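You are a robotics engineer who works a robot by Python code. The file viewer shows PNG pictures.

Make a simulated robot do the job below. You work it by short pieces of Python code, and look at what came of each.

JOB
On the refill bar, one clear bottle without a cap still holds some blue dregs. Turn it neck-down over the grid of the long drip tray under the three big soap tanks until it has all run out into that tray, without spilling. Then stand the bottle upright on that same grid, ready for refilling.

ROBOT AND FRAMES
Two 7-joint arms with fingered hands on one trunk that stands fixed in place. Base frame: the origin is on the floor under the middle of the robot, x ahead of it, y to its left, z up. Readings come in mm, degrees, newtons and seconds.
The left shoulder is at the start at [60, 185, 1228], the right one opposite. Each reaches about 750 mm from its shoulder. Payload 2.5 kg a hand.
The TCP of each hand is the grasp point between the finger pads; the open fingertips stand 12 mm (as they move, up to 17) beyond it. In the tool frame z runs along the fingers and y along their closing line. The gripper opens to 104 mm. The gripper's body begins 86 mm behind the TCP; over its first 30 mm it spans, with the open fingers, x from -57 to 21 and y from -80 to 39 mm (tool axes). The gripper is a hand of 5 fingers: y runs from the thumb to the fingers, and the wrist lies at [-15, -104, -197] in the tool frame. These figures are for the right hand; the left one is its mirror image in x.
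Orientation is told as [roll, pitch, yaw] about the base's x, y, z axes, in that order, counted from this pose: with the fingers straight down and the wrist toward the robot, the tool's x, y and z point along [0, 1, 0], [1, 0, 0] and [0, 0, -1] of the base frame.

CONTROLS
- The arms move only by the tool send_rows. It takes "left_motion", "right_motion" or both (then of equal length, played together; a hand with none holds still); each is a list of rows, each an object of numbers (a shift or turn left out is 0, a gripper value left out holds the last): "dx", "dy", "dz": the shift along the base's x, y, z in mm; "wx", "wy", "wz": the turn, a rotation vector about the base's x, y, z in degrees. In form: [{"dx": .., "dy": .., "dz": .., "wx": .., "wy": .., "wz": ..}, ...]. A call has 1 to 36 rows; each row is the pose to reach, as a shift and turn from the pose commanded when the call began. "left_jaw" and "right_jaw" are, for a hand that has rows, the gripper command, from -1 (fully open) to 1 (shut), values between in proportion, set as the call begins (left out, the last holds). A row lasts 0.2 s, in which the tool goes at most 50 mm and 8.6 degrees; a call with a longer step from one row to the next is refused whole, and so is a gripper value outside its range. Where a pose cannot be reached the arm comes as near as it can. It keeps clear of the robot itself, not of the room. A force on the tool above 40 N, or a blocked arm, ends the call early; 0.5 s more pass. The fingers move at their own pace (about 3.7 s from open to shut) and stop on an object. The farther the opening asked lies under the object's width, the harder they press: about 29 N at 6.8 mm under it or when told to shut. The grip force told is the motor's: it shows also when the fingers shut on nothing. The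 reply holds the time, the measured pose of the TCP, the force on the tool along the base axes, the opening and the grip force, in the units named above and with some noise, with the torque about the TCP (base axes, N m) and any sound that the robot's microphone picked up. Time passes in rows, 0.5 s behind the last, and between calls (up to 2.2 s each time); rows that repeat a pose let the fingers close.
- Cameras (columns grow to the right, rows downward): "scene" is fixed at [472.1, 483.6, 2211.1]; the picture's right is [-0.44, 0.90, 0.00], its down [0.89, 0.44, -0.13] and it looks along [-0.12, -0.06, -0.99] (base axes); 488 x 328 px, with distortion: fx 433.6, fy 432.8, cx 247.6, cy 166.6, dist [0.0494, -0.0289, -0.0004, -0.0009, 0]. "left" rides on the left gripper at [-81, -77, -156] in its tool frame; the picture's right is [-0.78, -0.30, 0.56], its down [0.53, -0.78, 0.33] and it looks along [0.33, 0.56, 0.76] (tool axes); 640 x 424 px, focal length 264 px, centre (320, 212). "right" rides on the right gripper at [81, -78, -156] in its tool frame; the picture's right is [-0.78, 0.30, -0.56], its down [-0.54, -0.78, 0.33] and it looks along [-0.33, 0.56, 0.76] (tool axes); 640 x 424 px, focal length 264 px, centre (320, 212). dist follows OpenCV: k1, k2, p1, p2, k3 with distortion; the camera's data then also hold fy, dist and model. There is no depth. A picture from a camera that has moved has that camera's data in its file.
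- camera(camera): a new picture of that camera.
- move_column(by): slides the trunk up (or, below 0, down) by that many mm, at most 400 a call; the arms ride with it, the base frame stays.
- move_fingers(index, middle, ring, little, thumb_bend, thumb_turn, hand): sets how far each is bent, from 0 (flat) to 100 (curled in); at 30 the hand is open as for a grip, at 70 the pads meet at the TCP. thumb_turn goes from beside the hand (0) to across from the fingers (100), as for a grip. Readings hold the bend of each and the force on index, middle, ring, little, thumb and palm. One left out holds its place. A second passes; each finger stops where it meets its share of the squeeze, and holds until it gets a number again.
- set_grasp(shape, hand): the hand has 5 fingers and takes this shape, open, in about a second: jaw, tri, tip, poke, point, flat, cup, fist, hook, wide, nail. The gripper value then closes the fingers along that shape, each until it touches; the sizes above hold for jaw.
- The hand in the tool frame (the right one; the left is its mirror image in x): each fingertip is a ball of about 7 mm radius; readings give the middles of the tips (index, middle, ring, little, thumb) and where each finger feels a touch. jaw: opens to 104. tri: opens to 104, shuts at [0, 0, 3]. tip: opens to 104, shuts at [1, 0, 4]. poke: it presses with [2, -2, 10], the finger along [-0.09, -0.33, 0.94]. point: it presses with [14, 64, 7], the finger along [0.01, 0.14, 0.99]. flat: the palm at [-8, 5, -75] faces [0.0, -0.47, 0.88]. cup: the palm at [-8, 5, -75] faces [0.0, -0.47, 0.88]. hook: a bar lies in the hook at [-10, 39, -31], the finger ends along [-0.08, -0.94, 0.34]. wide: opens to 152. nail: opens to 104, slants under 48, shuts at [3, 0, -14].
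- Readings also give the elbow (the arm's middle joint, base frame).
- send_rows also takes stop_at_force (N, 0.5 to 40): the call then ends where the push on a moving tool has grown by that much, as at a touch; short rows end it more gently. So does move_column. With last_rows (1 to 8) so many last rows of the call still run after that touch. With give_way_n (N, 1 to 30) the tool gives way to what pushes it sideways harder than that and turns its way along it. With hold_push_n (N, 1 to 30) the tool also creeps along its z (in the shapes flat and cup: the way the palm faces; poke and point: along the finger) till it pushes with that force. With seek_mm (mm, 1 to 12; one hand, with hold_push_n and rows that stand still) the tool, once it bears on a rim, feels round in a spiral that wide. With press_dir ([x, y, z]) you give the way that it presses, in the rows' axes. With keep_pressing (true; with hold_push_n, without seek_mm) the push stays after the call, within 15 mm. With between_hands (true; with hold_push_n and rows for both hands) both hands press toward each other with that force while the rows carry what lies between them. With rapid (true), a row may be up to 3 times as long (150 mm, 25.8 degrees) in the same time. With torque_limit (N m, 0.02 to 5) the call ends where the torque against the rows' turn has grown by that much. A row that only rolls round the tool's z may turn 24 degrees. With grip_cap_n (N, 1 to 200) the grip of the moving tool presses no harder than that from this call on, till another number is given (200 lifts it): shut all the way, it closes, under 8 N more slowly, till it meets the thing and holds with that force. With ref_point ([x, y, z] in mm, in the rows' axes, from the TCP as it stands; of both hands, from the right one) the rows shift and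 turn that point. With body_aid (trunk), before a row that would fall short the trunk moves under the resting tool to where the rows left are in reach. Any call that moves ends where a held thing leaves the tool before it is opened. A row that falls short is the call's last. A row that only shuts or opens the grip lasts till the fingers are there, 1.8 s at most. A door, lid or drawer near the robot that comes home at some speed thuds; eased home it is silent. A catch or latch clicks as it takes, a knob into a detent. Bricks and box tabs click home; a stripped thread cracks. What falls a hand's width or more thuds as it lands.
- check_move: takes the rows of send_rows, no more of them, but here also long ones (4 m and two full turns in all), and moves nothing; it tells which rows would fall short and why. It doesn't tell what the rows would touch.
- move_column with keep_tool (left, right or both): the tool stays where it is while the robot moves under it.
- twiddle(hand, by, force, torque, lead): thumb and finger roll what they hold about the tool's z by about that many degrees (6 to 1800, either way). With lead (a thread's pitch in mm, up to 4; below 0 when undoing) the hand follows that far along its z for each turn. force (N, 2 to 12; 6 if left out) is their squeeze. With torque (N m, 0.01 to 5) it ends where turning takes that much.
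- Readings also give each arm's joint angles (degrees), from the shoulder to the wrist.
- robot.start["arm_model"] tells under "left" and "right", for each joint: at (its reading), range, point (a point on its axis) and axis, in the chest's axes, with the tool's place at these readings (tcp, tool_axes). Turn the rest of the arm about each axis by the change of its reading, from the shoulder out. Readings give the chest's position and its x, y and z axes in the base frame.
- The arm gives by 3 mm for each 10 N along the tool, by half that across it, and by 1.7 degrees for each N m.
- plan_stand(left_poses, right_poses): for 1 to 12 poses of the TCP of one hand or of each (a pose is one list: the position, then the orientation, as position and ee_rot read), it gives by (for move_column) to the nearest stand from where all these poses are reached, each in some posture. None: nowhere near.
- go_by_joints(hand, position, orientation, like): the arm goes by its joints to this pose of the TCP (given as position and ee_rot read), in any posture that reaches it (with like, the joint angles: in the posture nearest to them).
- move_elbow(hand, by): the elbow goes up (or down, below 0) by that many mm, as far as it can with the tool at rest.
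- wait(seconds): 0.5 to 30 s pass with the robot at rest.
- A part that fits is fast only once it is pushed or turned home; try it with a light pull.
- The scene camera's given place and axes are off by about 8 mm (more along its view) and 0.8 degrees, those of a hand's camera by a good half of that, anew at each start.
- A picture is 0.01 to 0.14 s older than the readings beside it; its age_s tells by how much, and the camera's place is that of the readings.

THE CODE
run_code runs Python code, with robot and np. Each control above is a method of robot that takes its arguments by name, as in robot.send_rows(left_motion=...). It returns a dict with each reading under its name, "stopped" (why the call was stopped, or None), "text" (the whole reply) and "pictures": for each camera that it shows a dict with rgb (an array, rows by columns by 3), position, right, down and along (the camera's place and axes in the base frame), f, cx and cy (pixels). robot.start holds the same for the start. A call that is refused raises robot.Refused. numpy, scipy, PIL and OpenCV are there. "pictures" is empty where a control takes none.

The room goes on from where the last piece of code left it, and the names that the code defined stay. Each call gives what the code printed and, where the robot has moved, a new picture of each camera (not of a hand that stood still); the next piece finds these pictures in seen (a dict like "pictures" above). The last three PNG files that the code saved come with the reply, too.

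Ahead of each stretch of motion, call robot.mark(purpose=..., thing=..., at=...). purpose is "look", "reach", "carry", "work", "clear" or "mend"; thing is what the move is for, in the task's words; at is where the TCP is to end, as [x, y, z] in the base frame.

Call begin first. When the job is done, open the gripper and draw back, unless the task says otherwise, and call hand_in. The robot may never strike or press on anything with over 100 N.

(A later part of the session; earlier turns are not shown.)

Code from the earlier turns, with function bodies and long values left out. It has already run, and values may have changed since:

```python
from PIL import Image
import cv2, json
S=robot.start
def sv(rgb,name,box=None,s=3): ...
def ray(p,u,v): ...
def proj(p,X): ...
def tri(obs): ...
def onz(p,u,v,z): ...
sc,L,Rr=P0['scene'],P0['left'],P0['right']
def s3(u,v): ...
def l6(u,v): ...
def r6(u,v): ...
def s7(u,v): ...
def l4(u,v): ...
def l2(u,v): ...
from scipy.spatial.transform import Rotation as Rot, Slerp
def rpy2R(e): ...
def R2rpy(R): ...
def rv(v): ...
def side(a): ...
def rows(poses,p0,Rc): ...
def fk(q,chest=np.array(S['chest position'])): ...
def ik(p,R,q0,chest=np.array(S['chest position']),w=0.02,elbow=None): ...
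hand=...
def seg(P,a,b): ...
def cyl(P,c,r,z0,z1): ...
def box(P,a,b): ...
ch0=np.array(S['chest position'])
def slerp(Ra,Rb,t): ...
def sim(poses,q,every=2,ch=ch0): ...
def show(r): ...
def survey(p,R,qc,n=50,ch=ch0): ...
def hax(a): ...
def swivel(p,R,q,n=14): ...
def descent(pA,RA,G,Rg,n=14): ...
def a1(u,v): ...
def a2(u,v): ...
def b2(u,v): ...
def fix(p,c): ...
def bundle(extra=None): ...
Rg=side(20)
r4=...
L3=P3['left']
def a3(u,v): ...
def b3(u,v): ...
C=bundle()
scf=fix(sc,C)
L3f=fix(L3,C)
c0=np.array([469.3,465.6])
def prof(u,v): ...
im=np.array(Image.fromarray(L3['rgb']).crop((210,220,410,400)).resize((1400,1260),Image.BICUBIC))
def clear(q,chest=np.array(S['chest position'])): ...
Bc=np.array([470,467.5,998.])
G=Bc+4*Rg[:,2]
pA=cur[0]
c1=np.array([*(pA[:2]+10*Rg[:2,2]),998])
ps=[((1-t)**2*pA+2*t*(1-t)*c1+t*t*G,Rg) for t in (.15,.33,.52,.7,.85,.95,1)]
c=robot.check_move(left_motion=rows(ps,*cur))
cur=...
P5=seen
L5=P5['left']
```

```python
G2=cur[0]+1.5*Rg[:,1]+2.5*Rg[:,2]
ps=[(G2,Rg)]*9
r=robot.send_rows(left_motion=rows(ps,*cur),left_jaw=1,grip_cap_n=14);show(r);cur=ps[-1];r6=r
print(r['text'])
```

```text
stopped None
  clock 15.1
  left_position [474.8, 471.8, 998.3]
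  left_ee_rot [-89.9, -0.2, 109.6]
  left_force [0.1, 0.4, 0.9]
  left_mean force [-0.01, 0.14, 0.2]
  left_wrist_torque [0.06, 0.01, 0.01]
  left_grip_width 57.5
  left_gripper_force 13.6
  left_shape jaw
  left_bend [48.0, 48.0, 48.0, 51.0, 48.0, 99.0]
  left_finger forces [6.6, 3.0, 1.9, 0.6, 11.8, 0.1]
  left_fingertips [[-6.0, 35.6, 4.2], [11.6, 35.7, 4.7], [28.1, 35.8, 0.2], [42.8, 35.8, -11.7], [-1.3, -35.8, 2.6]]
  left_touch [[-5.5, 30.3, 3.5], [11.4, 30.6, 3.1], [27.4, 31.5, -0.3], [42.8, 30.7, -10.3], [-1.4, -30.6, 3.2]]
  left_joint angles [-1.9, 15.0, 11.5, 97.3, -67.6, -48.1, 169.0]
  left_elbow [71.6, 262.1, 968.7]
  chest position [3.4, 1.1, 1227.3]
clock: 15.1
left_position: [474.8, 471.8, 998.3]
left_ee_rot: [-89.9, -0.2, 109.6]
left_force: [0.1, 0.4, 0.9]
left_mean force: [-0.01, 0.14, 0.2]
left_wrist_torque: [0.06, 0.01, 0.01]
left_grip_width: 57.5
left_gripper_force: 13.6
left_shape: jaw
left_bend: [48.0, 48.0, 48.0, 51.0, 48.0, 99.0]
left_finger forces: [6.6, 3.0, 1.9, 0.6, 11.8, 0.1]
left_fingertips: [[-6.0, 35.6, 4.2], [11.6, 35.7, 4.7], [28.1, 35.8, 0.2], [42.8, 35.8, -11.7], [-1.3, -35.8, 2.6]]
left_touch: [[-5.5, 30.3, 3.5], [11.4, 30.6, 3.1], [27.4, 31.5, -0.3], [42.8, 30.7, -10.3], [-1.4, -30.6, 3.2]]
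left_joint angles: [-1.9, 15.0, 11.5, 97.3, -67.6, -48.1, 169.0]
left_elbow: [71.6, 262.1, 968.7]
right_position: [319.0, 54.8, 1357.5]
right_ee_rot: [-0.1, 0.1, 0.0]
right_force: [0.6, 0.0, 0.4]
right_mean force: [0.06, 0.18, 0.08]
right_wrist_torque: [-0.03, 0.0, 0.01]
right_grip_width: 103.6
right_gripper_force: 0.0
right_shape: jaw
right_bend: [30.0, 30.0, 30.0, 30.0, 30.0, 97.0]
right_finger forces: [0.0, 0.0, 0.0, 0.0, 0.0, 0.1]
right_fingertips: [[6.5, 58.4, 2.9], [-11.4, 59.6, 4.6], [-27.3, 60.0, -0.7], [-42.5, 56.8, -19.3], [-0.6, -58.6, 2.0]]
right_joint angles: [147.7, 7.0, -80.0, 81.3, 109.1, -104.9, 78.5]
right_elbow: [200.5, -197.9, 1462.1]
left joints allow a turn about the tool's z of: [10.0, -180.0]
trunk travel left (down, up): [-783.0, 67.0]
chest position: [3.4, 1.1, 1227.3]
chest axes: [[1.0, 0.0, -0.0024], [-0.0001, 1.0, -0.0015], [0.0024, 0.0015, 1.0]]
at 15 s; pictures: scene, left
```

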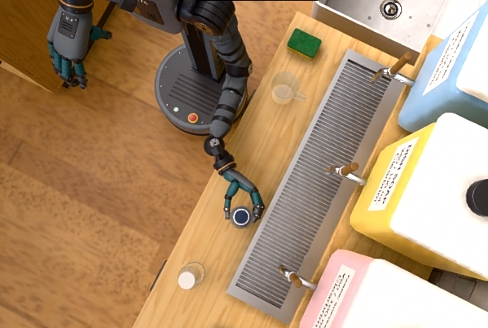

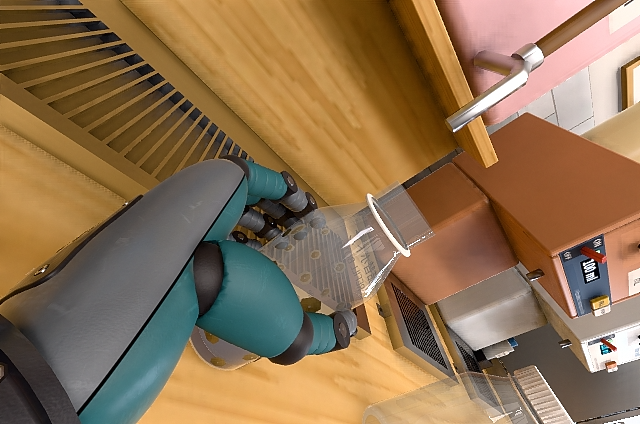

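```python
P6=seen
q6=np.array(r6['left_joint angles'])
def pourpose(th,Rp,ax):
    # TCP such that the mouth keeps over the grid's middle line
    R=rv(ax*th); u=R@np.array([0,0,1.])
    z=np.interp(th,[0,30,60,90,120,150,175],[1050,1038,1020,1006,1014,1030,1036])
    y=613-72*u[1]
    return np.array([392-25*np.sin(np.radians(th)),y,z]),R@Rp
for dz in (0,60):
  for a in (30,40):
    ch=ch0+[0,0,dz];Rp=side(a);ax=hax(a+37);print('dz',dz,'a',a)
    p1=cur[0]+[0,0,60];T=pourpose(0,Rp,ax)[0]
    q=sim([(cur[0]+[0,0,dz+(60-dz)*t],Rg) for t in (.5,1)],q6,2,ch)
    q=sim([(p1+(T-p1)*t,slerp(Rg,Rp,t)) for t in np.linspace(1/6,1,6)],q,6,ch)
    q=sim([pourpose(t,Rp,ax) for t in np.linspace(8.5,170,20)],q,4,ch)
    q=sim([pourpose(t,Rp,ax) for t in np.linspace(161.5,0,20)],q,5,ch)
    q=sim([(T-[0,0,32],Rp)],q,1,ch)
```

```text
dz 0 a 30
[ 475.6  471.1 1058. ] [  0.7  17.6  12.2 106.5 -55.9 -53.3 154.6] 0.0 [ 82.4 271.1 973.1] [52, 102, 161, 220, 45, 76]
[ 392.  613. 1050.] [ -7.6  26.7  30.3  98.  -48.5 -45.4 160.7] 0.0 [ 45.6 316.  992.2] [-11, 63, 95, 82, 47, 69]
[ 378.   628.7 1035.6] [-17.3  38.2  27.4  98.6 -42.7 -51.8 137.1] 0.0 [  15.3  359.6 1026.5] [-10, 42, 72, 57, 81, 71]
[ 368.8  639.1 1016.3] [-23.4  48.9  21.8  97.3 -38.9 -58.6 114.3] 0.0 [   8.5  393.9 1064.1] [16, 53, 75, 48, 56, 36]
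[ 367.5  640.5 1009.2] [-23.4  60.   11.7  96.2 -33.4 -67.   88.9] 0.0 [  25.5  421.4 1100.9] [42, 45, 73, 57, 46, 26]
[ 374.6  632.5 1022.5] [-13.   68.5  -3.7  96.  -27.2 -74.6  58.6] 0.0 [  56.5  436.1 1127.2] [70, 88, 62, 82, 70, 57]
[ 387.7  617.9 1034.8] [  3.4  67.  -19.2  93.6 -27.  -78.2  22.9] 0.0 [  85.2  431.4 1119.3] [71, 67, 74, 114, 38, 84]
[ 372.2  635.3 1018. ] [-16.6  64.7   2.7  96.1 -29.9 -71.8  64.5] 0.0 [  46.1  429.9 1113.9] [58, 81, 61, 75, 66, 46]
[ 367.1  641.  1008.3] [-22.3  50.9  19.   96.3 -38.3 -60.2  98.9] 0.0 [  14.4  399.1 1069.1] [19, 47, 83, 50, 44, 24]
[ 375.1  632.  1030.5] [-17.   37.5  28.4  98.4 -42.6 -50.7 127.7] 0.0 [  15.6  357.4 1024.5] [-11, 45, 70, 53, 79, 66]
[ 392.  613. 1050.] [ -5.2  23.2  33.1  98.  -49.  -42.1 156.5] 0.0 [ 54.4 301.9 984.6] [0, 63, 95, 82, 42, 69]
[ 392.  613. 1018.] [ -4.8  20.8  32.8  92.5 -57.5 -38.2 164.6] 0.0 [ 55.9 291.4 979.8] [6, 94, 127, 82, 39, 37]
dz 0 a 40
[ 475.6  471.1 1058. ] [  0.7  17.6  12.2 106.5 -55.9 -53.3 154.6] 0.0 [ 82.4 271.1 973.1] [52, 102, 161, 220, 45, 76]
[ 392.  613. 1050.] [  0.6  23.4  26.8  94.8 -57.7 -55.4 161.1] 0.0 [ 80.4 300.9 985. ] [16, 62, 96, 88, 42, 69]
[ 378.   622.1 1035.6] [ -6.5  31.8  24.   97.5 -50.4 -61.5 131.5] 0.0 [  52.6  334.6 1003.1] [-18, 41, 76, 73, 58, 71]
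[ 368.8  628.  1016.3] [-10.   40.3  18.1  96.6 -45.4 -67.9 104.4] 0.0 [  43.5  365.1 1027.1] [-10, 52, 79, 68, 56, 36]
[ 367.5  628.8 1009.2] [ -7.5  48.7   8.4  94.2 -40.3 -74.7  76.2] 0.0 [  56.5  390.3 1052.1] [12, 48, 76, 73, 46, 26]
[ 374.6  624.3 1022.5] [  1.8  54.9  -4.4  91.3 -35.1 -80.5  45. ] 0.0 [  84.4  405.6 1073.6] [32, 99, 65, 88, 70, 57]
[ 387.7  615.8 1034.8] [ 13.7  55.8 -17.8  85.8 -33.2 -83.4  13.4] 0.0 [ 115.2  405.3 1081.5] [42, 66, 72, 106, 38, 87]
[ 372.2  625.8 1018. ] [ -1.1  52.9  -0.1  92.1 -36.9 -78.8  52.3] 0.0 [  76.6  400.9 1066.1] [25, 93, 65, 84, 66, 46]
[ 367.1  629.1 1008.3] [ -9.1  43.2  14.5  95.2 -44.1 -70.2  89.9] 0.0 [  48.3  373.9 1035. ] [-4, 44, 89, 69, 44, 24]
[ 375.1  623.9 1030.5] [ -7.1  32.7  23.8  97.5 -49.8 -61.9 123.6] 0.0 [  50.2  338.  1005.5] [-19, 45, 74, 71, 60, 66]
[ 392.  613. 1050.] [  1.1  22.5  27.6  94.8 -58.2 -54.5 160.4] 0.0 [ 82.5 297.4 983.5] [19, 62, 96, 88, 42, 69]
[ 392.  613. 1018.] [  0.5  21.5  26.3  89.2 -63.7 -52.6 168.5] 0.0 [ 79.9 292.7 981.2] [22, 94, 128, 88, 40, 37]
dz 60 a 30
[ 475.6  471.1 1058. ] [ -1.   14.9  11.3  95.7 -68.2 -48.1 169.8] 0.0 [  75.   258.7 1028.7] [68, 102, 161, 220, 96, 76]
[ 392.  613. 1050.] [ -2.9  17.6  34.1  86.9 -67.1 -33.7 172. ] 0.0 [  63.4  278.  1034.5] [28, 63, 95, 82, 89, 69]
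[ 378.   628.7 1035.6] [-10.1  26.3  29.8  87.8 -59.8 -39.5 143. ] 0.0 [  35.2  314.1 1052. ] [14, 42, 72, 57, 88, 71]
[ 368.8  639.1 1016.3] [-13.8  34.3  23.2  86.5 -56.1 -46.  116.1] 0.0 [  25.3  344.2 1072.4] [22, 53, 75, 48, 56, 36]
[ 367.5  640.5 1009.2] [-13.1  41.6  14.1  85.6 -51.5 -53.8  86.4] 0.0 [  33.5  368.2 1091. ] [36, 45, 73, 57, 46, 26]
[ 374.6  632.5 1022.5] [ -8.   48.    3.   85.9 -45.8 -62.3  53.5] 0.0 [  54.4  386.7 1108.1] [55, 88, 62, 82, 70, 57]
[ 387.7  617.9 1034.8] [  1.1  50.5  -9.9  83.3 -43.2 -68.5  21.5] 0.0 [  82.7  391.7 1115.3] [67, 67, 74, 114, 38, 84]
[ 372.2  635.3 1018. ] [ -9.6  46.    6.5  85.9 -47.5 -59.8  61.4] 0.0 [  48.2  381.3 1102.5] [50, 81, 61, 75, 66, 46]
[ 367.1  641.  1008.3] [-13.6  37.2  19.4  85.4 -54.8 -49.  101.5] 0.0 [  28.5  354.  1079.4] [26, 47, 83, 50, 44, 24]
[ 375.1  632.  1030.5] [-10.9  27.6  29.2  87.6 -59.2 -40.2 135.6] 0.0 [  32.4  319.3 1055.1] [15, 45, 70, 53, 86, 66]
[ 392.  613. 1050.] [ -2.5  17.   34.8  86.9 -67.4 -33.1 171.5] 0.0 [  65.1  275.7 1033.7] [30, 63, 95, 82, 89, 69]
[ 392.  613. 1018.] [ 10.9   3.3  54.6  81.6 -89.1 -12.5 172. ] 6.3 [ 121.9  217.3 1027.3] [71, 90, 125, 82, 59, 39]
dz 60 a 40
[ 475.6  471.1 1058. ] [ -1.   14.9  11.3  95.7 -68.2 -48.1 169.8] 0.0 [  75.   258.7 1028.7] [68, 102, 161, 220, 96, 76]
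[ 392.  613. 1050.] [  5.3  13.   34.3  83.5 -76.4 -42.3 172. ] 0.1 [ 100.2  257.3 1031. ] [61, 62, 96, 88, 87, 69]
[ 378.   622.1 1035.6] [  0.3  17.2  32.4  86.6 -69.3 -45.3 137.2] 0.0 [  78.   275.8 1034.3] [40, 41, 76, 73, 88, 71]
[ 368.8  628.  1016.3] [ -2.1  22.2  27.6  85.8 -65.5 -50.  106.2] 0.0 [  68.7  296.3 1042.1] [29, 52, 79, 68, 56, 36]
[ 367.5  628.8 1009.2] [ -0.6  27.1  20.7  83.5 -62.5 -55.7  74.4] 0.0 [  76.   314.7 1051.6] [28, 48, 76, 73, 46, 26]
[ 374.6  624.3 1022.5] [  4.1  31.4  12.3  81.  -58.9 -61.9  40.9] 0.0 [  95.6  330.  1062.9] [34, 99, 65, 88, 70, 57]
[ 387.7  615.8 1034.8] [ 10.6  34.    2.7  75.2 -57.3 -66.6  10.2] 0.0 [ 120.7  337.2 1073.3] [45, 66, 72, 106, 38, 87]
[ 372.2  625.8 1018. ] [  2.7  30.2  14.7  81.8 -59.9 -60.2  49.1] 0.0 [  90.2  325.8 1059.5] [32, 93, 65, 84, 66, 46]
[ 367.1  629.1 1008.3] [ -1.7  24.4  24.5  84.3 -64.6 -52.4  90.9] 0.0 [  71.   304.7 1046.2] [27, 44, 89, 69, 44, 24]
[ 375.1  623.9 1030.5] [ -0.5  18.3  31.6  86.7 -68.3 -46.1 129.2] 0.0 [  74.6  280.3 1035.8] [36, 45, 74, 71, 86, 66]
[ 392.  613. 1050.] [  5.3  12.9  34.4  83.5 -76.5 -42.2 172. ] 0.0 [ 100.4  257.  1031. ] [61, 62, 96, 88, 87, 69]
[ 392.  613. 1018.] [ 12.7   3.6  48.1  80.4 -89.7 -28.9 172. ] 12.9 [ 132.   217.4 1029.9] [92, 85, 122, 88, 62, 42]
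at 15 s; pictures: none, as the robot has not moved
```

```python
Rp=side(40);ax=hax(77)
robot.mark(purpose='carry',thing='clear bottle with blue dregs',at=pourpose(45,Rp,ax)[0].round().tolist())
r=robot.move_column(by=62);show(r);r7=r
cur=(cur[0]+[0,0,62],Rg)
ch1=np.array(r['chest position'])
p1=cur[0];T=pourpose(0,Rp,ax)[0]
ps=[]
for t,th in zip((.06,.18,.34,.5,.66,.8,.9,.97,1,1),(0,0,2,5,10,16,23,31,38,45)):
    p,R=pourpose(th,Rp,ax)
    ps.append((p1+(T-p1)*t+(p-T),rv(ax*th)@slerp(Rg,Rp,t)))
sim(ps,np.array(r['left_joint angles']),2,ch1)
c=robot.check_move(left_motion=rows(ps,*cur));print(c['text'])
if 'every row' in c['text'] and r['stopped'] is None and abs(r['left_position'][2]-cur[0][2])<4 and r['left_grip_width']>54:
    r=robot.send_rows(left_motion=rows(ps,*cur));show(r);cur=ps[-1];r8=r;print(cur[0],R2rpy(cur[1]))
```

```text
stopped None
  clock 16.4
  left_position [474.3, 471.0, 1059.0]
  left_ee_rot [-89.7, 0.1, 109.8]
  left_force [0.6, -0.5, -1.3]
  left_wrist_torque [0.01, -0.04, 0.01]
  left_grip_width 56.5
  left_gripper_force 14.0
  left_shape jaw
  left_bend [48.0, 48.0, 49.0, 52.0, 48.0, 100.0]
  left_finger forces [6.4, 3.4, 2.6, 1.5, 13.8, 0.0]
  left_fingertips [[-5.8, 35.2, 4.0], [11.6, 35.7, 4.7], [26.8, 34.9, -0.2], [43.4, 32.9, -11.4], [-0.8, -37.2, 2.6]]
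  left_touch [[-6.4, 30.9, 3.4], [11.4, 29.5, 4.6], [27.4, 29.8, -0.4], [41.7, 29.3, -11.0], [0.3, -32.8, 3.1]]
  left_joint angles [-2.0, 15.0, 11.4, 97.2, -67.7, -48.2, 169.3]
  left_elbow [67.6, 257.4, 1027.9]
  chest position [2.4, 1.7, 1289.4]
[ 460.5  496.7 1058.2] [ -1.6  15.9  13.9  94.8 -67.8 -49.  170.7] 0.0 [  73.   263.5 1031.2] [62, 103, 141, 196, 95, 77]
[ 431.6  543.5 1053. ] [ -2.5  18.6  18.2  93.  -65.2 -51.1 166.3] 0.0 [  68.7  276.7 1035.4] [48, 94, 111, 150, 94, 75]
[ 401.8  589.1 1045.6] [ -3.6  22.6  21.4  89.9 -62.7 -53.6 157.4] 0.0 [  63.7  295.3 1042.8] [33, 58, 91, 106, 91, 76]
[ 381.6  617.1 1037.7] [ -5.2  26.7  21.9  87.2 -61.2 -55.8 145.9] 0.0 [  57.6  312.7 1051.4] [25, 42, 78, 78, 89, 72]
[ 374.3  624.5 1029. ] [ -6.5  29.4  20.3  86.5 -59.7 -57.6 134.2] 0.0 [  52.8  323.5 1057.7] [23, 47, 74, 71, 82, 62]
every row is in reach
left fingertips at the last pose, as now bent (base frame): [[365.0, 651.0, 1051.0], [353.0, 654.0, 1040.0], [340.0, 653.0, 1029.0], [323.0, 646.0, 1022.0], [391.0, 599.0, 1007.0]]
stopped None
  clock 18.9
  left_position [372.6, 625.1, 1029.4]
  left_ee_rot [-58.9, -34.3, 120.3]
  left_force [0.2, 0.3, -0.2]
  left_wrist_torque [-0.03, -0.04, -0.02]
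  left_grip_width 56.1
  left_gripper_force 13.9
  left_shape jaw
  left_bend [48.0, 48.0, 49.0, 52.0, 48.0, 100.0]
  left_finger forces [6.5, 3.3, 2.6, 1.4, 14.0, 0.0]
  left_fingertips [[-5.8, 35.2, 4.0], [11.6, 34.9, 4.3], [26.8, 34.9, -0.2], [43.4, 32.9, -11.4], [-0.5, -37.0, 2.7]]
  left_touch [[-6.3, 31.6, 3.7], [10.5, 30.0, 3.7], [27.0, 30.6, -0.7], [43.2, 29.0, -10.6], [-0.1, -32.2, 3.4]]
  left_joint angles [-7.1, 29.1, 20.8, 88.1, -59.4, -58.1, 133.3]
  left_elbow [48.9, 325.3, 1059.4]
  chest position [4.7, 2.8, 1290.0]
[ 374.3  624.5 1029. ] [-59.  -34.4 120.2]
at 19 s; pictures: scene, right, left
```

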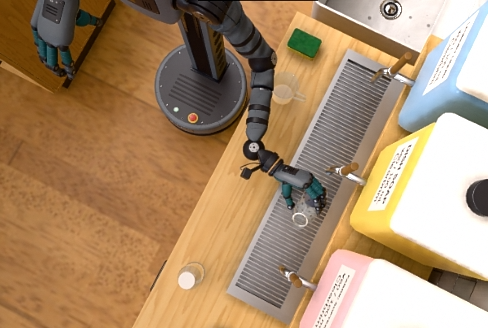

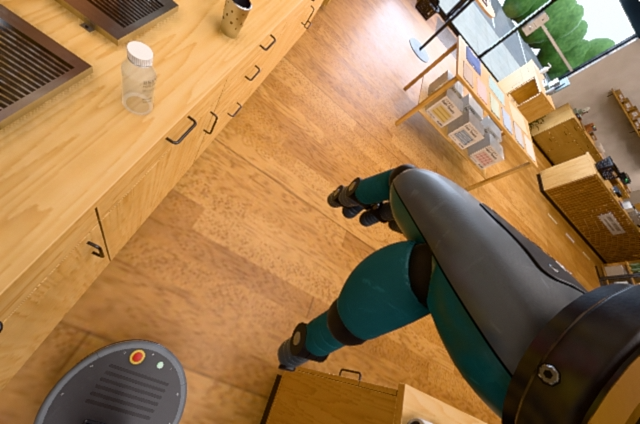

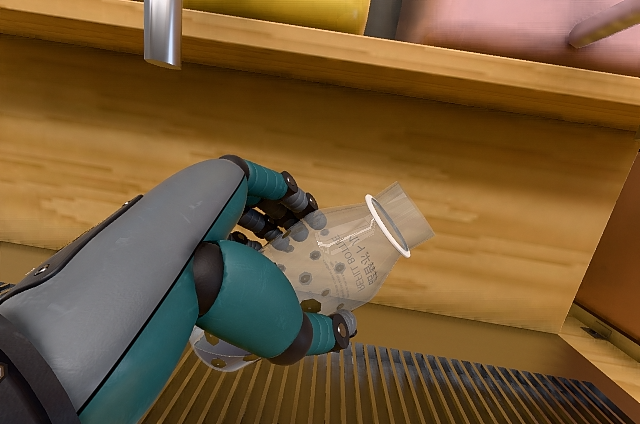

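```python
m=onz(scf,300,219,1066);print('ring',m)
ps=[pourpose(t,Rp,ax) for t in [52,59,66,72,77,82,86,89,92,95,98,101,104,107,110,113]]
c=robot.check_move(left_motion=rows(ps,*cur));print(c['text'])
if 'every row' in c['text'] and abs(m[1]-613)<20:
    robot.mark(purpose='work',thing='clear bottle with blue dregs',at=pourpose(172,Rp,ax)[0].round().tolist())
    r=robot.send_rows(left_motion=rows(ps,*cur));show(r);cur=ps[-1];r9=r
    pic=robot.camera(camera='left')['pictures']['left'];sv(pic['rgb'],'a.png',(160,120,560,424),3)
```

```text
ring [ 404.1  610.1 1066. ]
every row is in reach
left fingertips at the last pose, as now bent (base frame): [[389.0, 648.0, 1033.0], [373.0, 651.0, 1040.0], [359.0, 651.0, 1048.0], [345.0, 643.0, 1059.0], [352.0, 611.0, 983.0]]
stopped None
  clock 22.5
  left_position [368.8, 627.7, 1011.1]
  left_ee_rot [35.1, -47.3, 49.6]
  left_force [-0.3, 0.4, -0.7]
  left_wrist_torque [-0.03, 0.02, 0.02]
  left_grip_width 56.1
  left_gripper_force 13.9
  left_shape jaw
  left_bend [48.0, 48.0, 49.0, 52.0, 48.0, 99.0]
  left_finger forces [7.3, 3.3, 1.7, 0.9, 13.6, 0.1]
  left_fingertips [[-5.8, 35.2, 4.0], [11.6, 34.9, 4.3], [28.3, 34.9, 0.7], [43.4, 32.9, -11.4], [-0.3, -36.9, 2.9]]
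  left_touch [[-6.0, 31.4, 4.1], [11.3, 30.7, 4.2], [27.8, 29.5, -0.5], [43.4, 27.9, -9.7], [-0.9, -32.1, 2.6]]
  left_joint angles [-3.5, 39.9, 6.4, 84.3, -51.4, -68.5, 71.1]
  left_elbow [67.7, 359.5, 1082.8]
  chest position [4.9, 2.9, 1290.5]
at 23 s; pictures: scene, left, a.png
```

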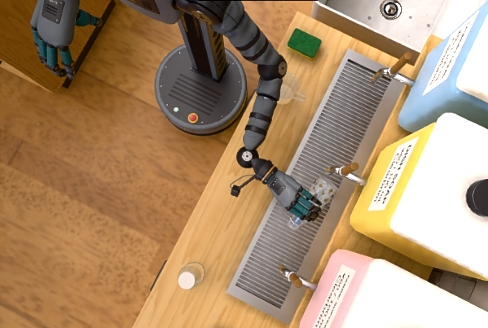

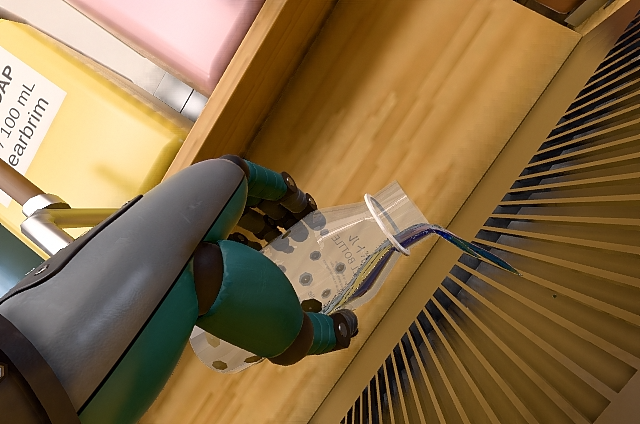

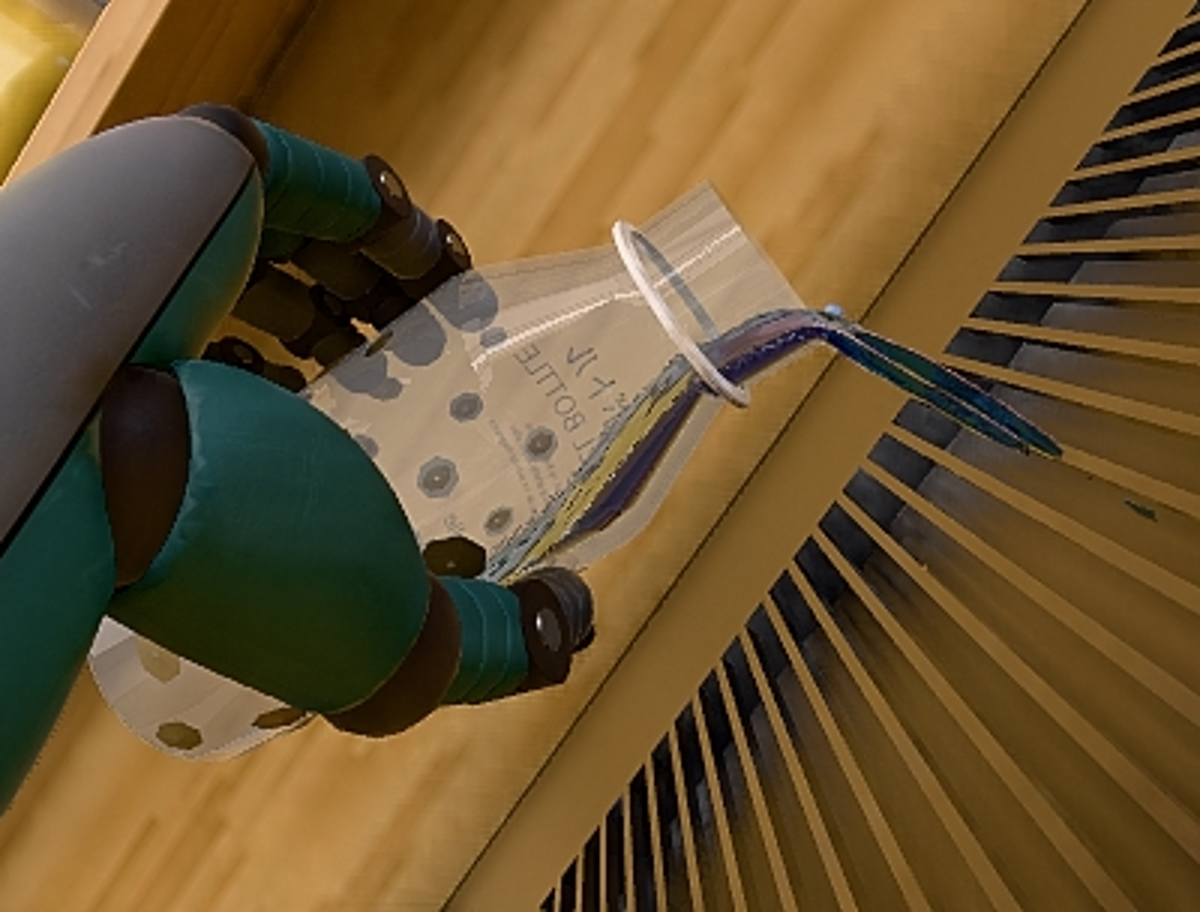

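```python
ps=[pourpose(t,Rp,ax) for t in [117,122,128,134,140,146,152,158,163,167,170]]
c=robot.check_move(left_motion=rows(ps,*cur));print(c['text'])
if 'every row' in c['text']:
    r=robot.send_rows(left_motion=rows(ps,*cur));show(r);cur=ps[-1]
    pic=robot.camera(camera='left')['pictures']['left'];sv(pic['rgb'],'a.png',(160,120,560,424),3)
    r=robot.wait(seconds=3);print(r['left_mean force'],r['clock']);r10=r
    pic=robot.camera(camera='left')['pictures']['left'];sv(pic['rgb'],'b.png',(160,120,560,424),3)
```

```text
every row is in reach
left fingertips at the last pose, as now bent (base frame): [[418.0, 633.0, 1033.0], [415.0, 634.0, 1050.0], [414.0, 631.0, 1067.0], [414.0, 620.0, 1083.0], [352.0, 603.0, 1028.0]]
stopped None
  clock 27.7
  left_position [387.8, 615.5, 1034.0]
  left_ee_rot [83.9, -7.9, 24.7]
  left_force [-0.2, -0.7, 0.0]
  left_wrist_torque [0.0, -0.01, 0.02]
  left_grip_width 56.1
  left_gripper_force 13.8
  left_shape jaw
  left_bend [48.0, 48.0, 49.0, 52.0, 48.0, 99.0]
  left_finger forces [7.3, 3.5, 1.7, 1.0, 13.5, 0.0]
  left_fingertips [[-5.8, 35.2, 4.0], [11.6, 34.9, 4.3], [28.3, 34.9, 0.7], [43.4, 32.9, -11.4], [-0.3, -36.9, 2.9]]
  left_touch [[-5.9, 30.8, 3.8], [11.2, 30.7, 3.8], [28.8, 30.1, -0.7], [42.9, 27.6, -9.8], [-0.8, -31.5, 3.4]]
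  left_joint angles [10.8, 44.6, -11.7, 76.5, -45.9, -75.9, 17.3]
  left_elbow [115.5, 372.1, 1104.2]
  chest position [3.3, 3.8, 1289.9]
[0.09, 0.12, -0.38] 31.4
at 31 s; pictures: scene, left, a.png, b.png
```

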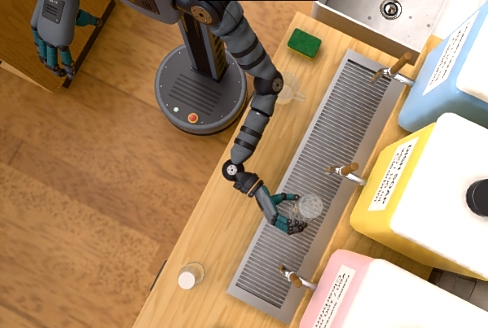

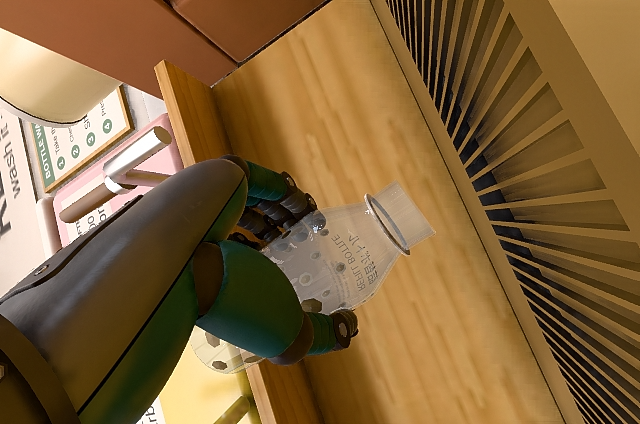

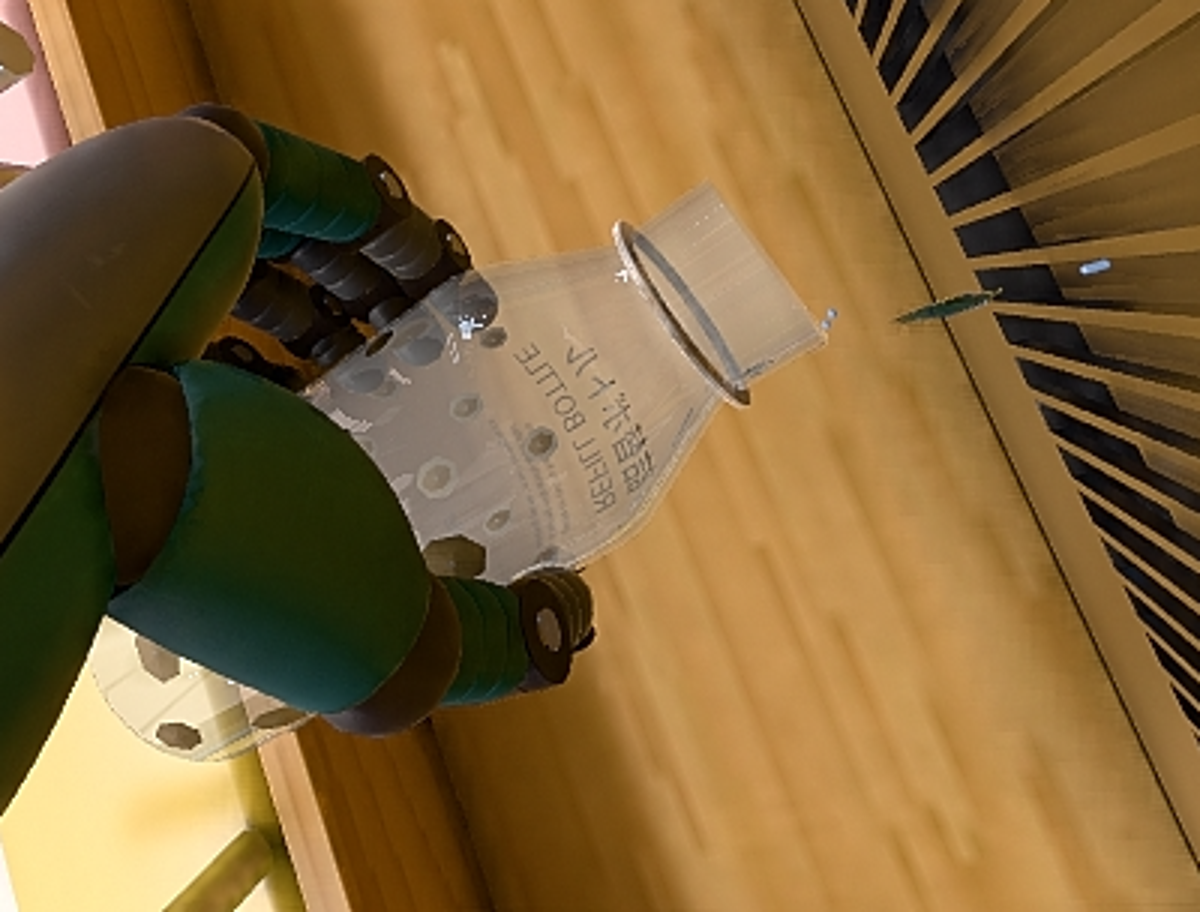

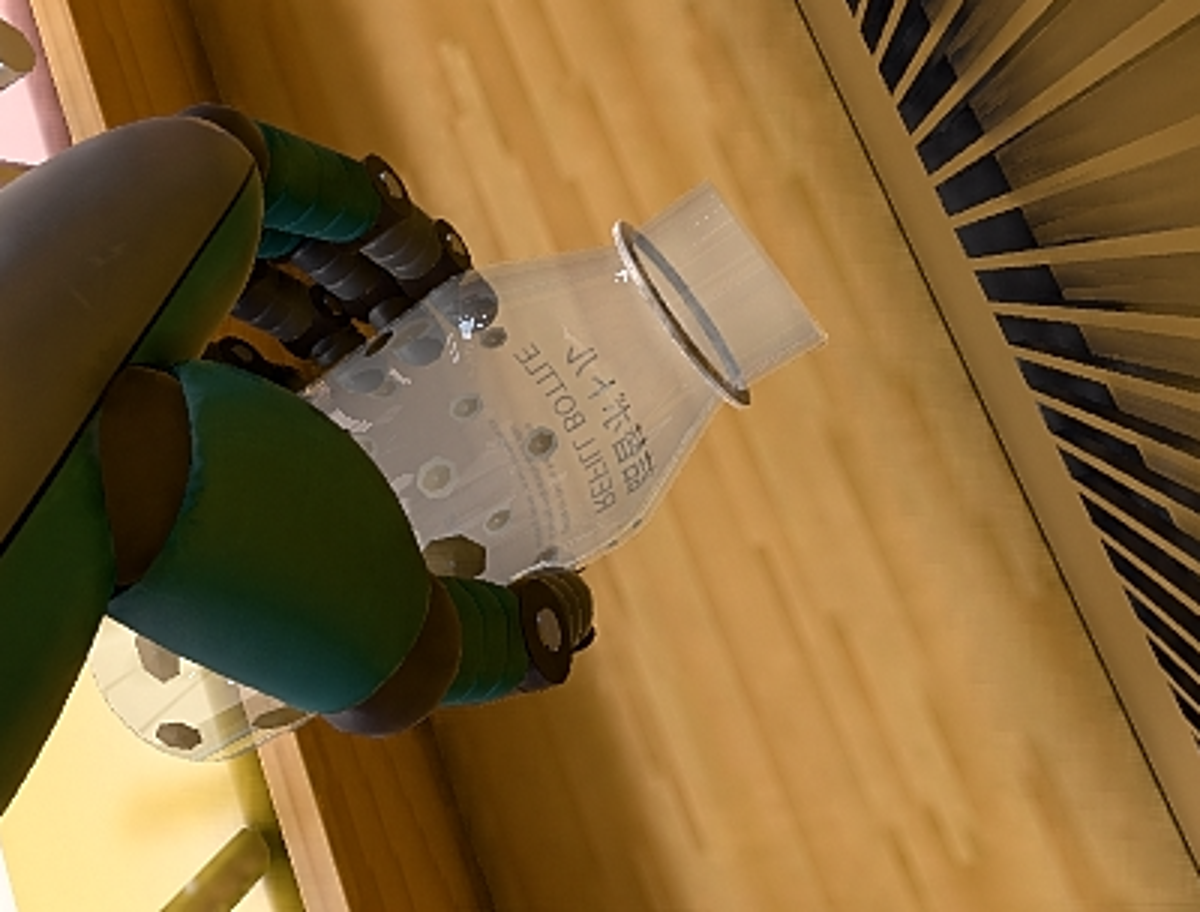

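```python
P10=seen
pic=robot.camera(camera='left')['pictures']['left']
a=Image.fromarray(P6['left']['rgb']).crop((180,165,540,390)).resize((1080,675),Image.BICUBIC)
b=Image.fromarray(pic['rgb']).crop((180,165,540,390)).resize((1080,675),Image.BICUBIC)
Image.fromarray(np.vstack([np.array(a),np.array(b)])).save('a.png')
def back(th):
    p,R=pourpose(th,Rp,ax);return p-[0,0,np.interp(th,[0,60],[10,0])],R
psb=[back(t) for t in [165,*np.linspace(157,10,19),4,0]]
sim(psb,np.array(r10['left_joint angles']),2,ch1)
print(robot.check_move(left_motion=rows(psb,*cur))['text'])
```

```text
[ 382.2  619.3 1031.7] [  8.1  44.2  -7.7  77.8 -46.7 -74.   29.1] 0.0 [ 107.6  370.9 1099.4] [60, 84, 66, 99, 49, 84]
[ 376.2  623.3 1025. ] [  3.7  43.2  -2.3  80.4 -48.  -72.1  44.3] 0.0 [  93.2  368.9 1094.5] [53, 99, 66, 90, 65, 63]
[ 371.4  626.4 1016.3] [ -0.2  41.3   2.8  81.8 -50.1 -69.6  60.3] 0.0 [  80.   363.8 1088. ] [45, 86, 65, 82, 63, 43]
[ 368.2  628.4 1010.8] [ -3.3  39.1   7.5  83.1 -52.3 -66.8  76.2] 0.0 [  68.4  356.9 1081.4] [38, 56, 72, 75, 49, 29]
[ 367.   629.2 1006.4] [ -5.4  36.4  11.5  83.5 -54.9 -63.9  92.4] 0.0 [  59.9  348.1 1074.2] [31, 43, 86, 71, 42, 22]
[ 367.8  628.7 1012.8] [ -6.7  33.8  15.6  85.1 -56.6 -61.3 106.8] 0.0 [  53.7  339.5 1068. ] [27, 49, 82, 68, 50, 30]
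[ 370.6  626.9 1020.4] [ -6.9  31.   18.9  86.  -58.6 -58.8 121.4] 0.0 [  52.   329.5 1061.4] [24, 50, 76, 68, 65, 45]
[ 375.1  624.  1027.5] [ -5.9  28.1  21.2  85.9 -61.1 -56.4 136.4] 0.0 [  54.9  318.5 1054.7] [23, 47, 77, 71, 83, 63]
[ 380.9  620.2 1033.9] [ -4.1  25.4  22.8  84.9 -64.1 -54.3 152.1] 0.0 [  61.9  307.5 1048.7] [25, 46, 84, 76, 81, 64]
[ 387.7  615.8 1037.7] [ -1.5  22.9  23.5  82.7 -67.8 -52.6 169. ] 0.0 [  72.5  297.1 1044. ] [31, 60, 99, 83, 78, 59]
[ 392.  613. 1040.] [ 12.    4.9  46.1  81.8 -88.4 -30.8 172. ] 2.2 [ 129.9  222.  1030.9] [91, 71, 105, 88, 79, 59]
every row is in reach
left fingertips at the last pose, as now bent (base frame): [[372.0, 642.0, 1046.0], [372.0, 642.0, 1029.0], [369.0, 639.0, 1012.0], [361.0, 630.0, 997.0], [417.0, 586.0, 1041.0]]
at 31 s; pictures: scene, a.png
```

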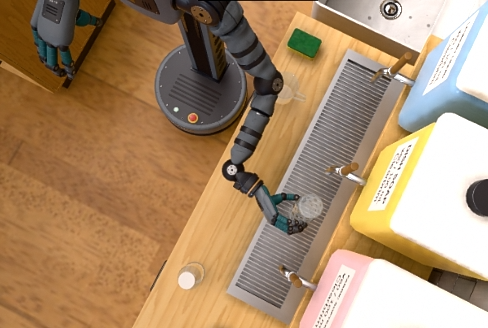

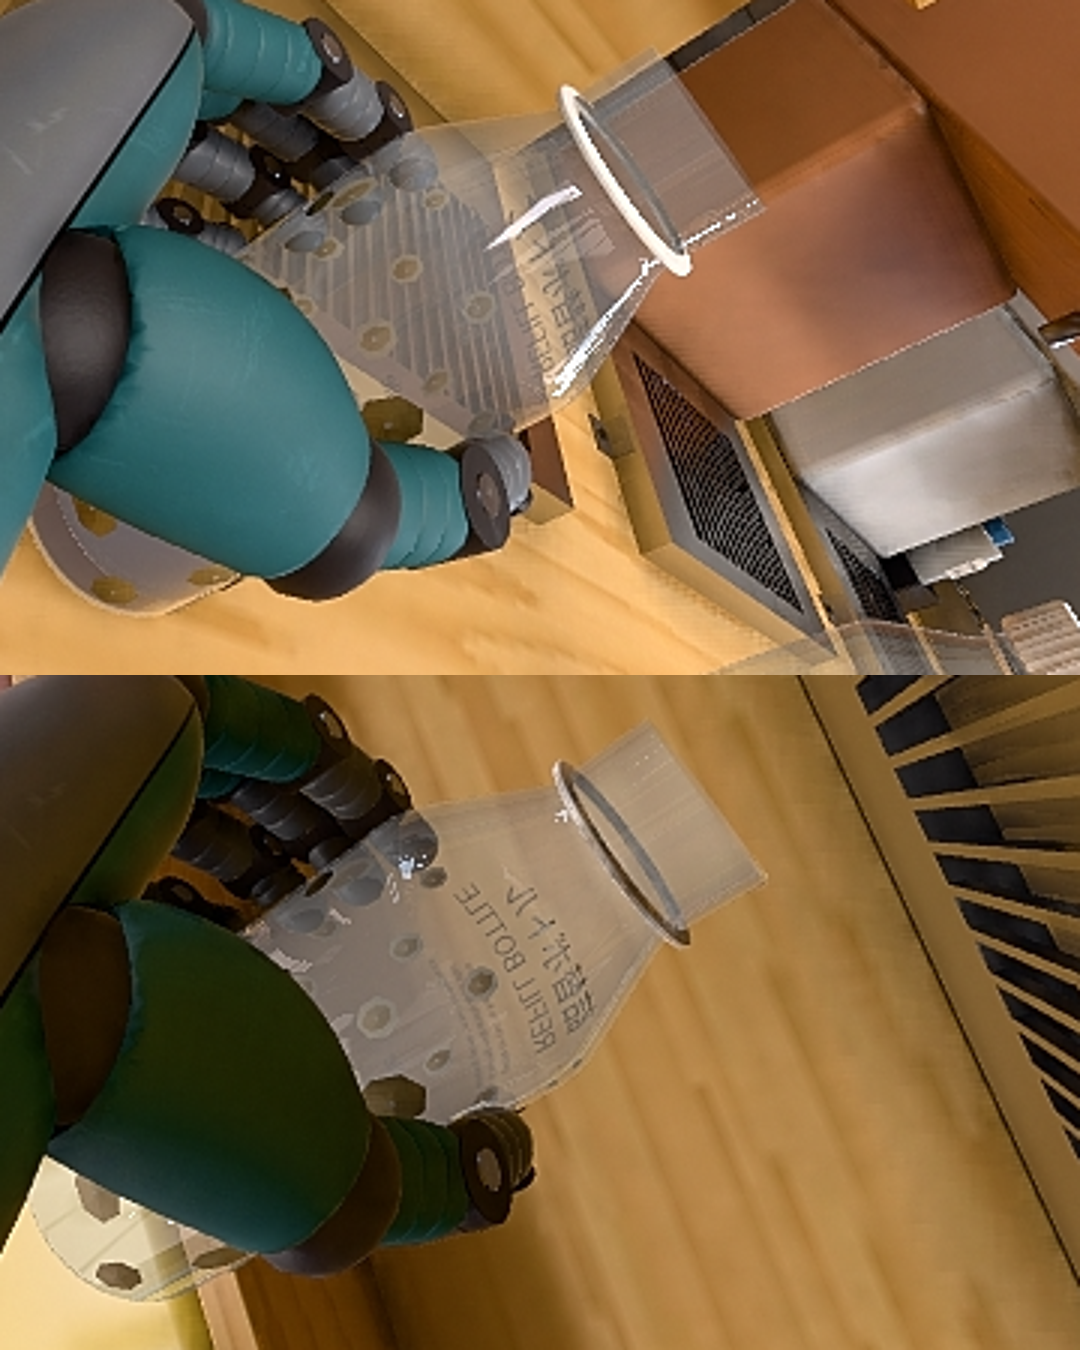

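```python
def back(th):
    p,R=pourpose(th,Rp,ax);return p,R@rv([0,0,1.5*np.interp(th,[0,100],[1,0])])
psb=[back(t) for t in [165,*np.linspace(157,10,19),4,0]]
c=robot.check_move(left_motion=rows(psb,*cur));print(c['text'])
if 'every row' in c['text']:
    robot.mark(purpose='carry',thing='emptied bottle onto the grid of the drip tray',at=[392,613,1018])
    r=robot.send_rows(left_motion=rows(psb,*cur));show(r);cur=psb[-1];print(R2rpy(cur[1]))
    err=np.degrees(Rot.from_matrix(rpy2R(r['left_ee_rot'])@cur[1].T).magnitude())
    cl=clear(np.array(r['left_joint angles']),np.array(r['chest position'])-[0,0,38]);print(err,cl)
    if r['stopped'] is None and err<1.5 and cl['jug']>10:
        r=robot.move_column(by=-38,stop_at_force=2.5);print(r['text']);r11=r
```

```text
every row is in reach
left fingertips at the last pose, as now bent (base frame): [[372.0, 642.0, 1057.0], [372.0, 642.0, 1040.0], [368.0, 640.0, 1023.0], [360.0, 631.0, 1008.0], [417.0, 586.0, 1050.0]]
stopped None
  clock 36.2
  left_position [390.8, 613.0, 1050.6]
  left_ee_rot [-89.9, -1.5, 130.0]
  left_force [-0.5, -0.5, -0.3]
  left_wrist_torque [-0.01, 0.0, 0.0]
  left_grip_width 56.1
  left_gripper_force 13.9
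  left_shape jaw
  left_bend [48.0, 48.0, 49.0, 52.0, 48.0, 99.0]
  left_finger forces [7.4, 3.4, 1.7, 1.0, 13.5, 0.0]
  left_fingertips [[-5.8, 35.2, 4.0], [11.6, 34.9, 4.3], [28.3, 34.9, 0.7], [43.4, 32.9, -11.4], [-0.3, -36.9, 2.9]]
  left_touch [[-6.0, 30.8, 4.0], [10.8, 29.7, 4.3], [27.4, 30.0, 0.6], [43.6, 27.5, -9.3], [-0.5, -32.0, 3.1]]
  left_joint angles [4.4, 12.5, 34.9, 84.3, -78.1, -41.7, 172.3]
  left_elbow [97.0, 257.1, 1031.5]
  chest position [3.6, 2.1, 1290.2]
[-90.   -1.5 130. ]
0.09999999999999062 {'jug': 55, 'taps': 94, 'shelf': 128, 'riser': 88, 'cnt': 50, 'tray': 34}
clock: 39.0
left_position: [390.4, 614.1, 1018.8]
left_ee_rot: [-90.0, -1.6, 129.9]
left_force: [0.3, -0.1, 1.5]
left_wrist_torque: [0.02, 0.03, 0.0]
left_grip_width: 56.1
left_gripper_force: 14.1
left_shape: jaw
left_bend: [48.0, 48.0, 49.0, 52.0, 49.0, 99.0]
left_finger forces: [7.5, 3.5, 1.8, 1.0, 13.5, 0.0]
left_fingertips: [[-5.8, 35.2, 4.0], [11.6, 34.9, 4.3], [28.3, 34.9, 0.7], [43.4, 32.9, -11.4], [-0.3, -36.9, 2.9]]
left_touch: [[-6.4, 31.7, 3.8], [10.1, 29.9, 4.8], [26.5, 29.7, 0.1], [42.7, 28.3, -9.9], [-0.8, -32.1, 3.2]]
left_joint angles: [4.6, 12.7, 34.9, 84.3, -77.7, -41.7, 171.8]
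left_elbow: [97.0, 251.9, 997.4]
right_position: [319.1, 56.1, 1387.9]
right_ee_rot: [-0.1, 0.1, 0.1]
right_force: [-0.5, 0.6, -0.7]
right_wrist_torque: [0.0, 0.01, -0.01]
right_grip_width: 103.6
right_gripper_force: 0.1
right_shape: jaw
right_bend: [30.0, 30.0, 30.0, 30.0, 30.0, 97.0]
right_finger forces: [0.0, 0.1, 0.0, 0.0, 0.1, 0.1]
right_fingertips: [[6.5, 58.4, 2.9], [-11.4, 59.6, 4.6], [-27.3, 60.0, -0.7], [-42.5, 56.8, -19.3], [-0.6, -58.6, 2.0]]
right_joint angles: [147.9, 6.9, -80.0, 81.1, 109.2, -104.8, 78.4]
right_elbow: [199.1, -198.0, 1491.2]
trunk travel left (down, up): [-812.0, 38.0]
chest position: [2.5, 2.3, 1256.2]
chest axes: [[1.0, 0.0, -0.0024], [0.0, 1.0, -0.0019], [0.0024, 0.0019, 1.0]]
stopped: the force on the tool changed by as much as was asked; the commanded pose is now the measured one
at 39 s; pictures: scene, right, left
```

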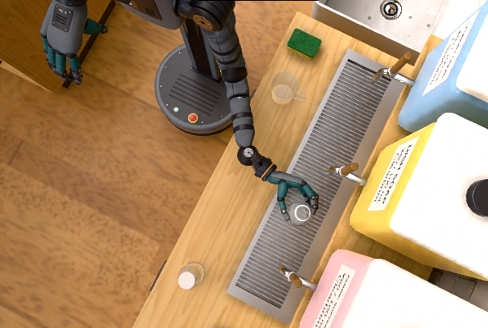

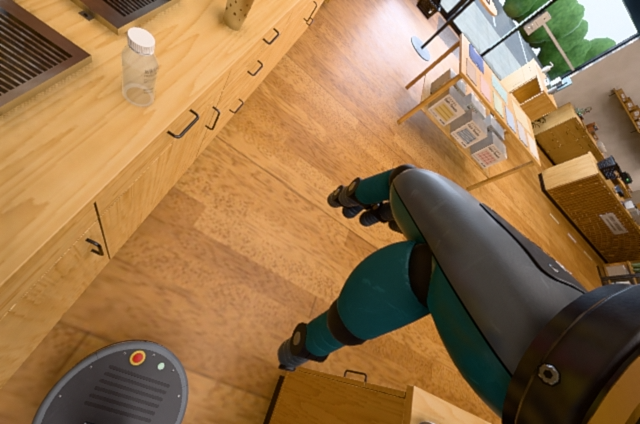

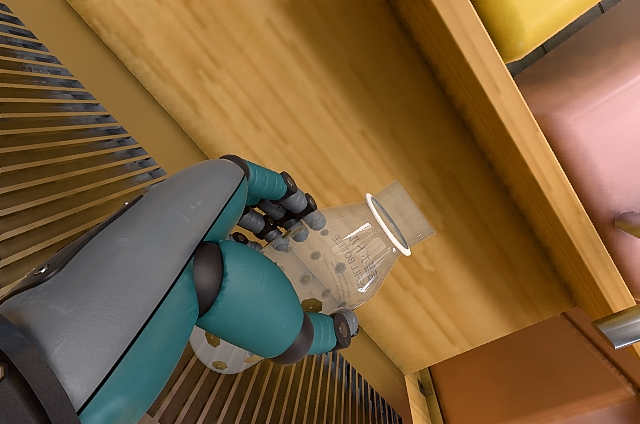

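```python
pc=np.array(r11['left_position']);Rc=rpy2R(r11['left_ee_rot']);zt=Rp[:,2]
pts=[pc]*7+[pc-10*zt+[0,0,1],pc-28*zt+[0,0,3],pc-48*zt+[0,0,7],pc-66*zt+[3,-4,14],pc+[-55,-70,24],pc+[-55,-96,35],pc+[-50,-120,45],pc+[-45,-135,50]]
ps=[(p,Rc) for p in pts]
chn=np.array(r11['chest position']);q=np.array(r11['left_joint angles']);mn=999
for p,R in ps[6:]:
    q,e=ik(p,R,q,chn,w=0.05);cl=clear(q,chn);mn=min(mn,*cl.values());print(p,q,fk(q,chn)[2][3],cl)
c=robot.check_move(left_motion=rows(ps,pc,Rc));print(c['text'])
if 'every row' in c['text'] and mn>15:
    robot.mark(purpose='clear',thing='emptied bottle on the grid',at=pts[-1].round().tolist())
    r=robot.send_rows(left_motion=rows(ps,pc,Rc),left_jaw=-1);show(r);r12=r
```

```text
[ 390.4  614.1 1018.8] [  5.4  12.2  35.7  83.4 -78.8 -40.6 172. ] [101.5 254.1 998.1] {'jug': 56, 'taps': 91, 'shelf': 125, 'riser': 85, 'cnt': 54, 'tray': 36}
[ 382.7  607.7 1019.8] [  3.6  10.9  36.1  86.4 -77.9 -40.8 170.8] [ 93.6 248.  995.4] {'jug': 56, 'taps': 90, 'shelf': 124, 'riser': 92, 'cnt': 53, 'tray': 39}
[ 369.   596.1 1021.8] [  0.6   8.5  36.6  91.5 -76.6 -41.1 168.8] [ 79.5 237.2 991.6] {'jug': 58, 'taps': 87, 'shelf': 123, 'riser': 103, 'cnt': 53, 'tray': 41}
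[ 353.6  583.2 1025.8] [ -2.7   5.9  37.   97.2 -75.  -41.5 166.6] [ 64.  225.3 988.9] {'jug': 57, 'taps': 83, 'shelf': 122, 'riser': 116, 'cnt': 55, 'tray': 45}
[ 342.8  567.7 1032.8] [ -5.3   3.3  36.7 102.9 -73.7 -42.4 163.9] [ 52.  212.7 987.4] {'jug': 63, 'taps': 76, 'shelf': 121, 'riser': 132, 'cnt': 61, 'tray': 53}
[ 335.4  544.1 1042.8] [ -7.4  -0.4  35.1 109.3 -73.5 -44.2 160.8] [ 42.  195.2 986.6] {'jug': 75, 'taps': 67, 'shelf': 124, 'riser': 155, 'cnt': 72, 'tray': 63}
[ 335.4  518.1 1053.8] [ -8.2  -4.   32.4 114.5 -74.9 -46.3 157.9] [ 38.9 177.3 986.8] {'jug': 94, 'taps': 63, 'shelf': 133, 'riser': 181, 'cnt': 86, 'tray': 74}
[ 340.4  494.1 1063.8] [ -7.9  -7.1  29.2 117.9 -77.3 -48.4 155.7] [ 41.1 161.7 987.5] {'jug': 114, 'taps': 70, 'shelf': 146, 'riser': 205, 'cnt': 100, 'tray': 84}
[ 345.4  479.1 1068.8] [ -7.4  -9.   26.9 119.2 -79.6 -49.8 154.8] [ 44.1 152.3 988.3] {'jug': 127, 'taps': 80, 'shelf': 156, 'riser': 220, 'cnt': 105, 'tray': 89}
every row is in reach
left fingertips at the last pose, as now bent (base frame): [[326.0, 507.0, 1075.0], [326.0, 508.0, 1058.0], [323.0, 506.0, 1041.0], [314.0, 497.0, 1026.0], [372.0, 452.0, 1068.0]]
stopped None
  clock 44.9
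  left_position [346.0, 478.1, 1067.5]
  left_ee_rot [-89.7, -1.4, 130.1]
  left_force [-0.3, -1.6, 0.1]
  left_wrist_torque [0.0, -0.01, 0.01]
  left_grip_width 95.6
  left_gripper_force 0.0
  left_shape jaw
  left_bend [30.0, 30.0, 30.0, 30.0, 35.0, 97.0]
  left_finger forces [0.1, 0.0, 0.1, 0.0, 0.0, 0.1]
  left_fingertips [[-6.3, 58.7, 2.9], [10.7, 58.6, 3.8], [28.0, 58.7, 0.1], [42.9, 56.1, -19.0], [-0.3, -59.4, 0.4]]
  left_joint angles [-12.7, 3.1, 17.6, 119.9, -74.5, -64.0, 158.6]
  left_elbow [16.7, 205.3, 988.8]
  chest position [2.3, 1.4, 1257.5]
at 45 s; pictures: scene, left
```

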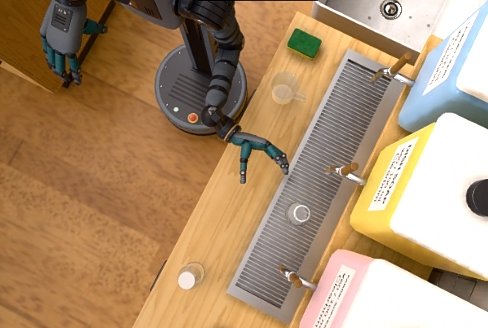

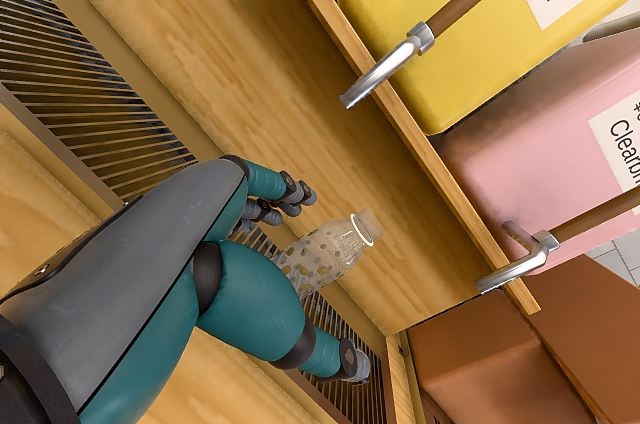

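```python
e=robot.camera(camera='scene')['pictures']['scene'];l=robot.camera(camera='left')['pictures']['left'];l['id']=1;e['id']=0
f=lambda x:np.array(Image.fromarray(x).crop((160,10,430,328)).resize((810,954),Image.BICUBIC))
Image.fromarray(np.hstack([f(sc['rgb']),f(e['rgb'])])).save('a.png')
sv(e['rgb'],'b.png',(265,180,335,250),12)
print(tri([(fix(e,C),302,213),(fix(l,C),362,229)]))
```

```text
(array([ 389.4,  606.6, 1071.9]), [1.6, 1.6])
at 47 s; pictures: a.png, b.png
```

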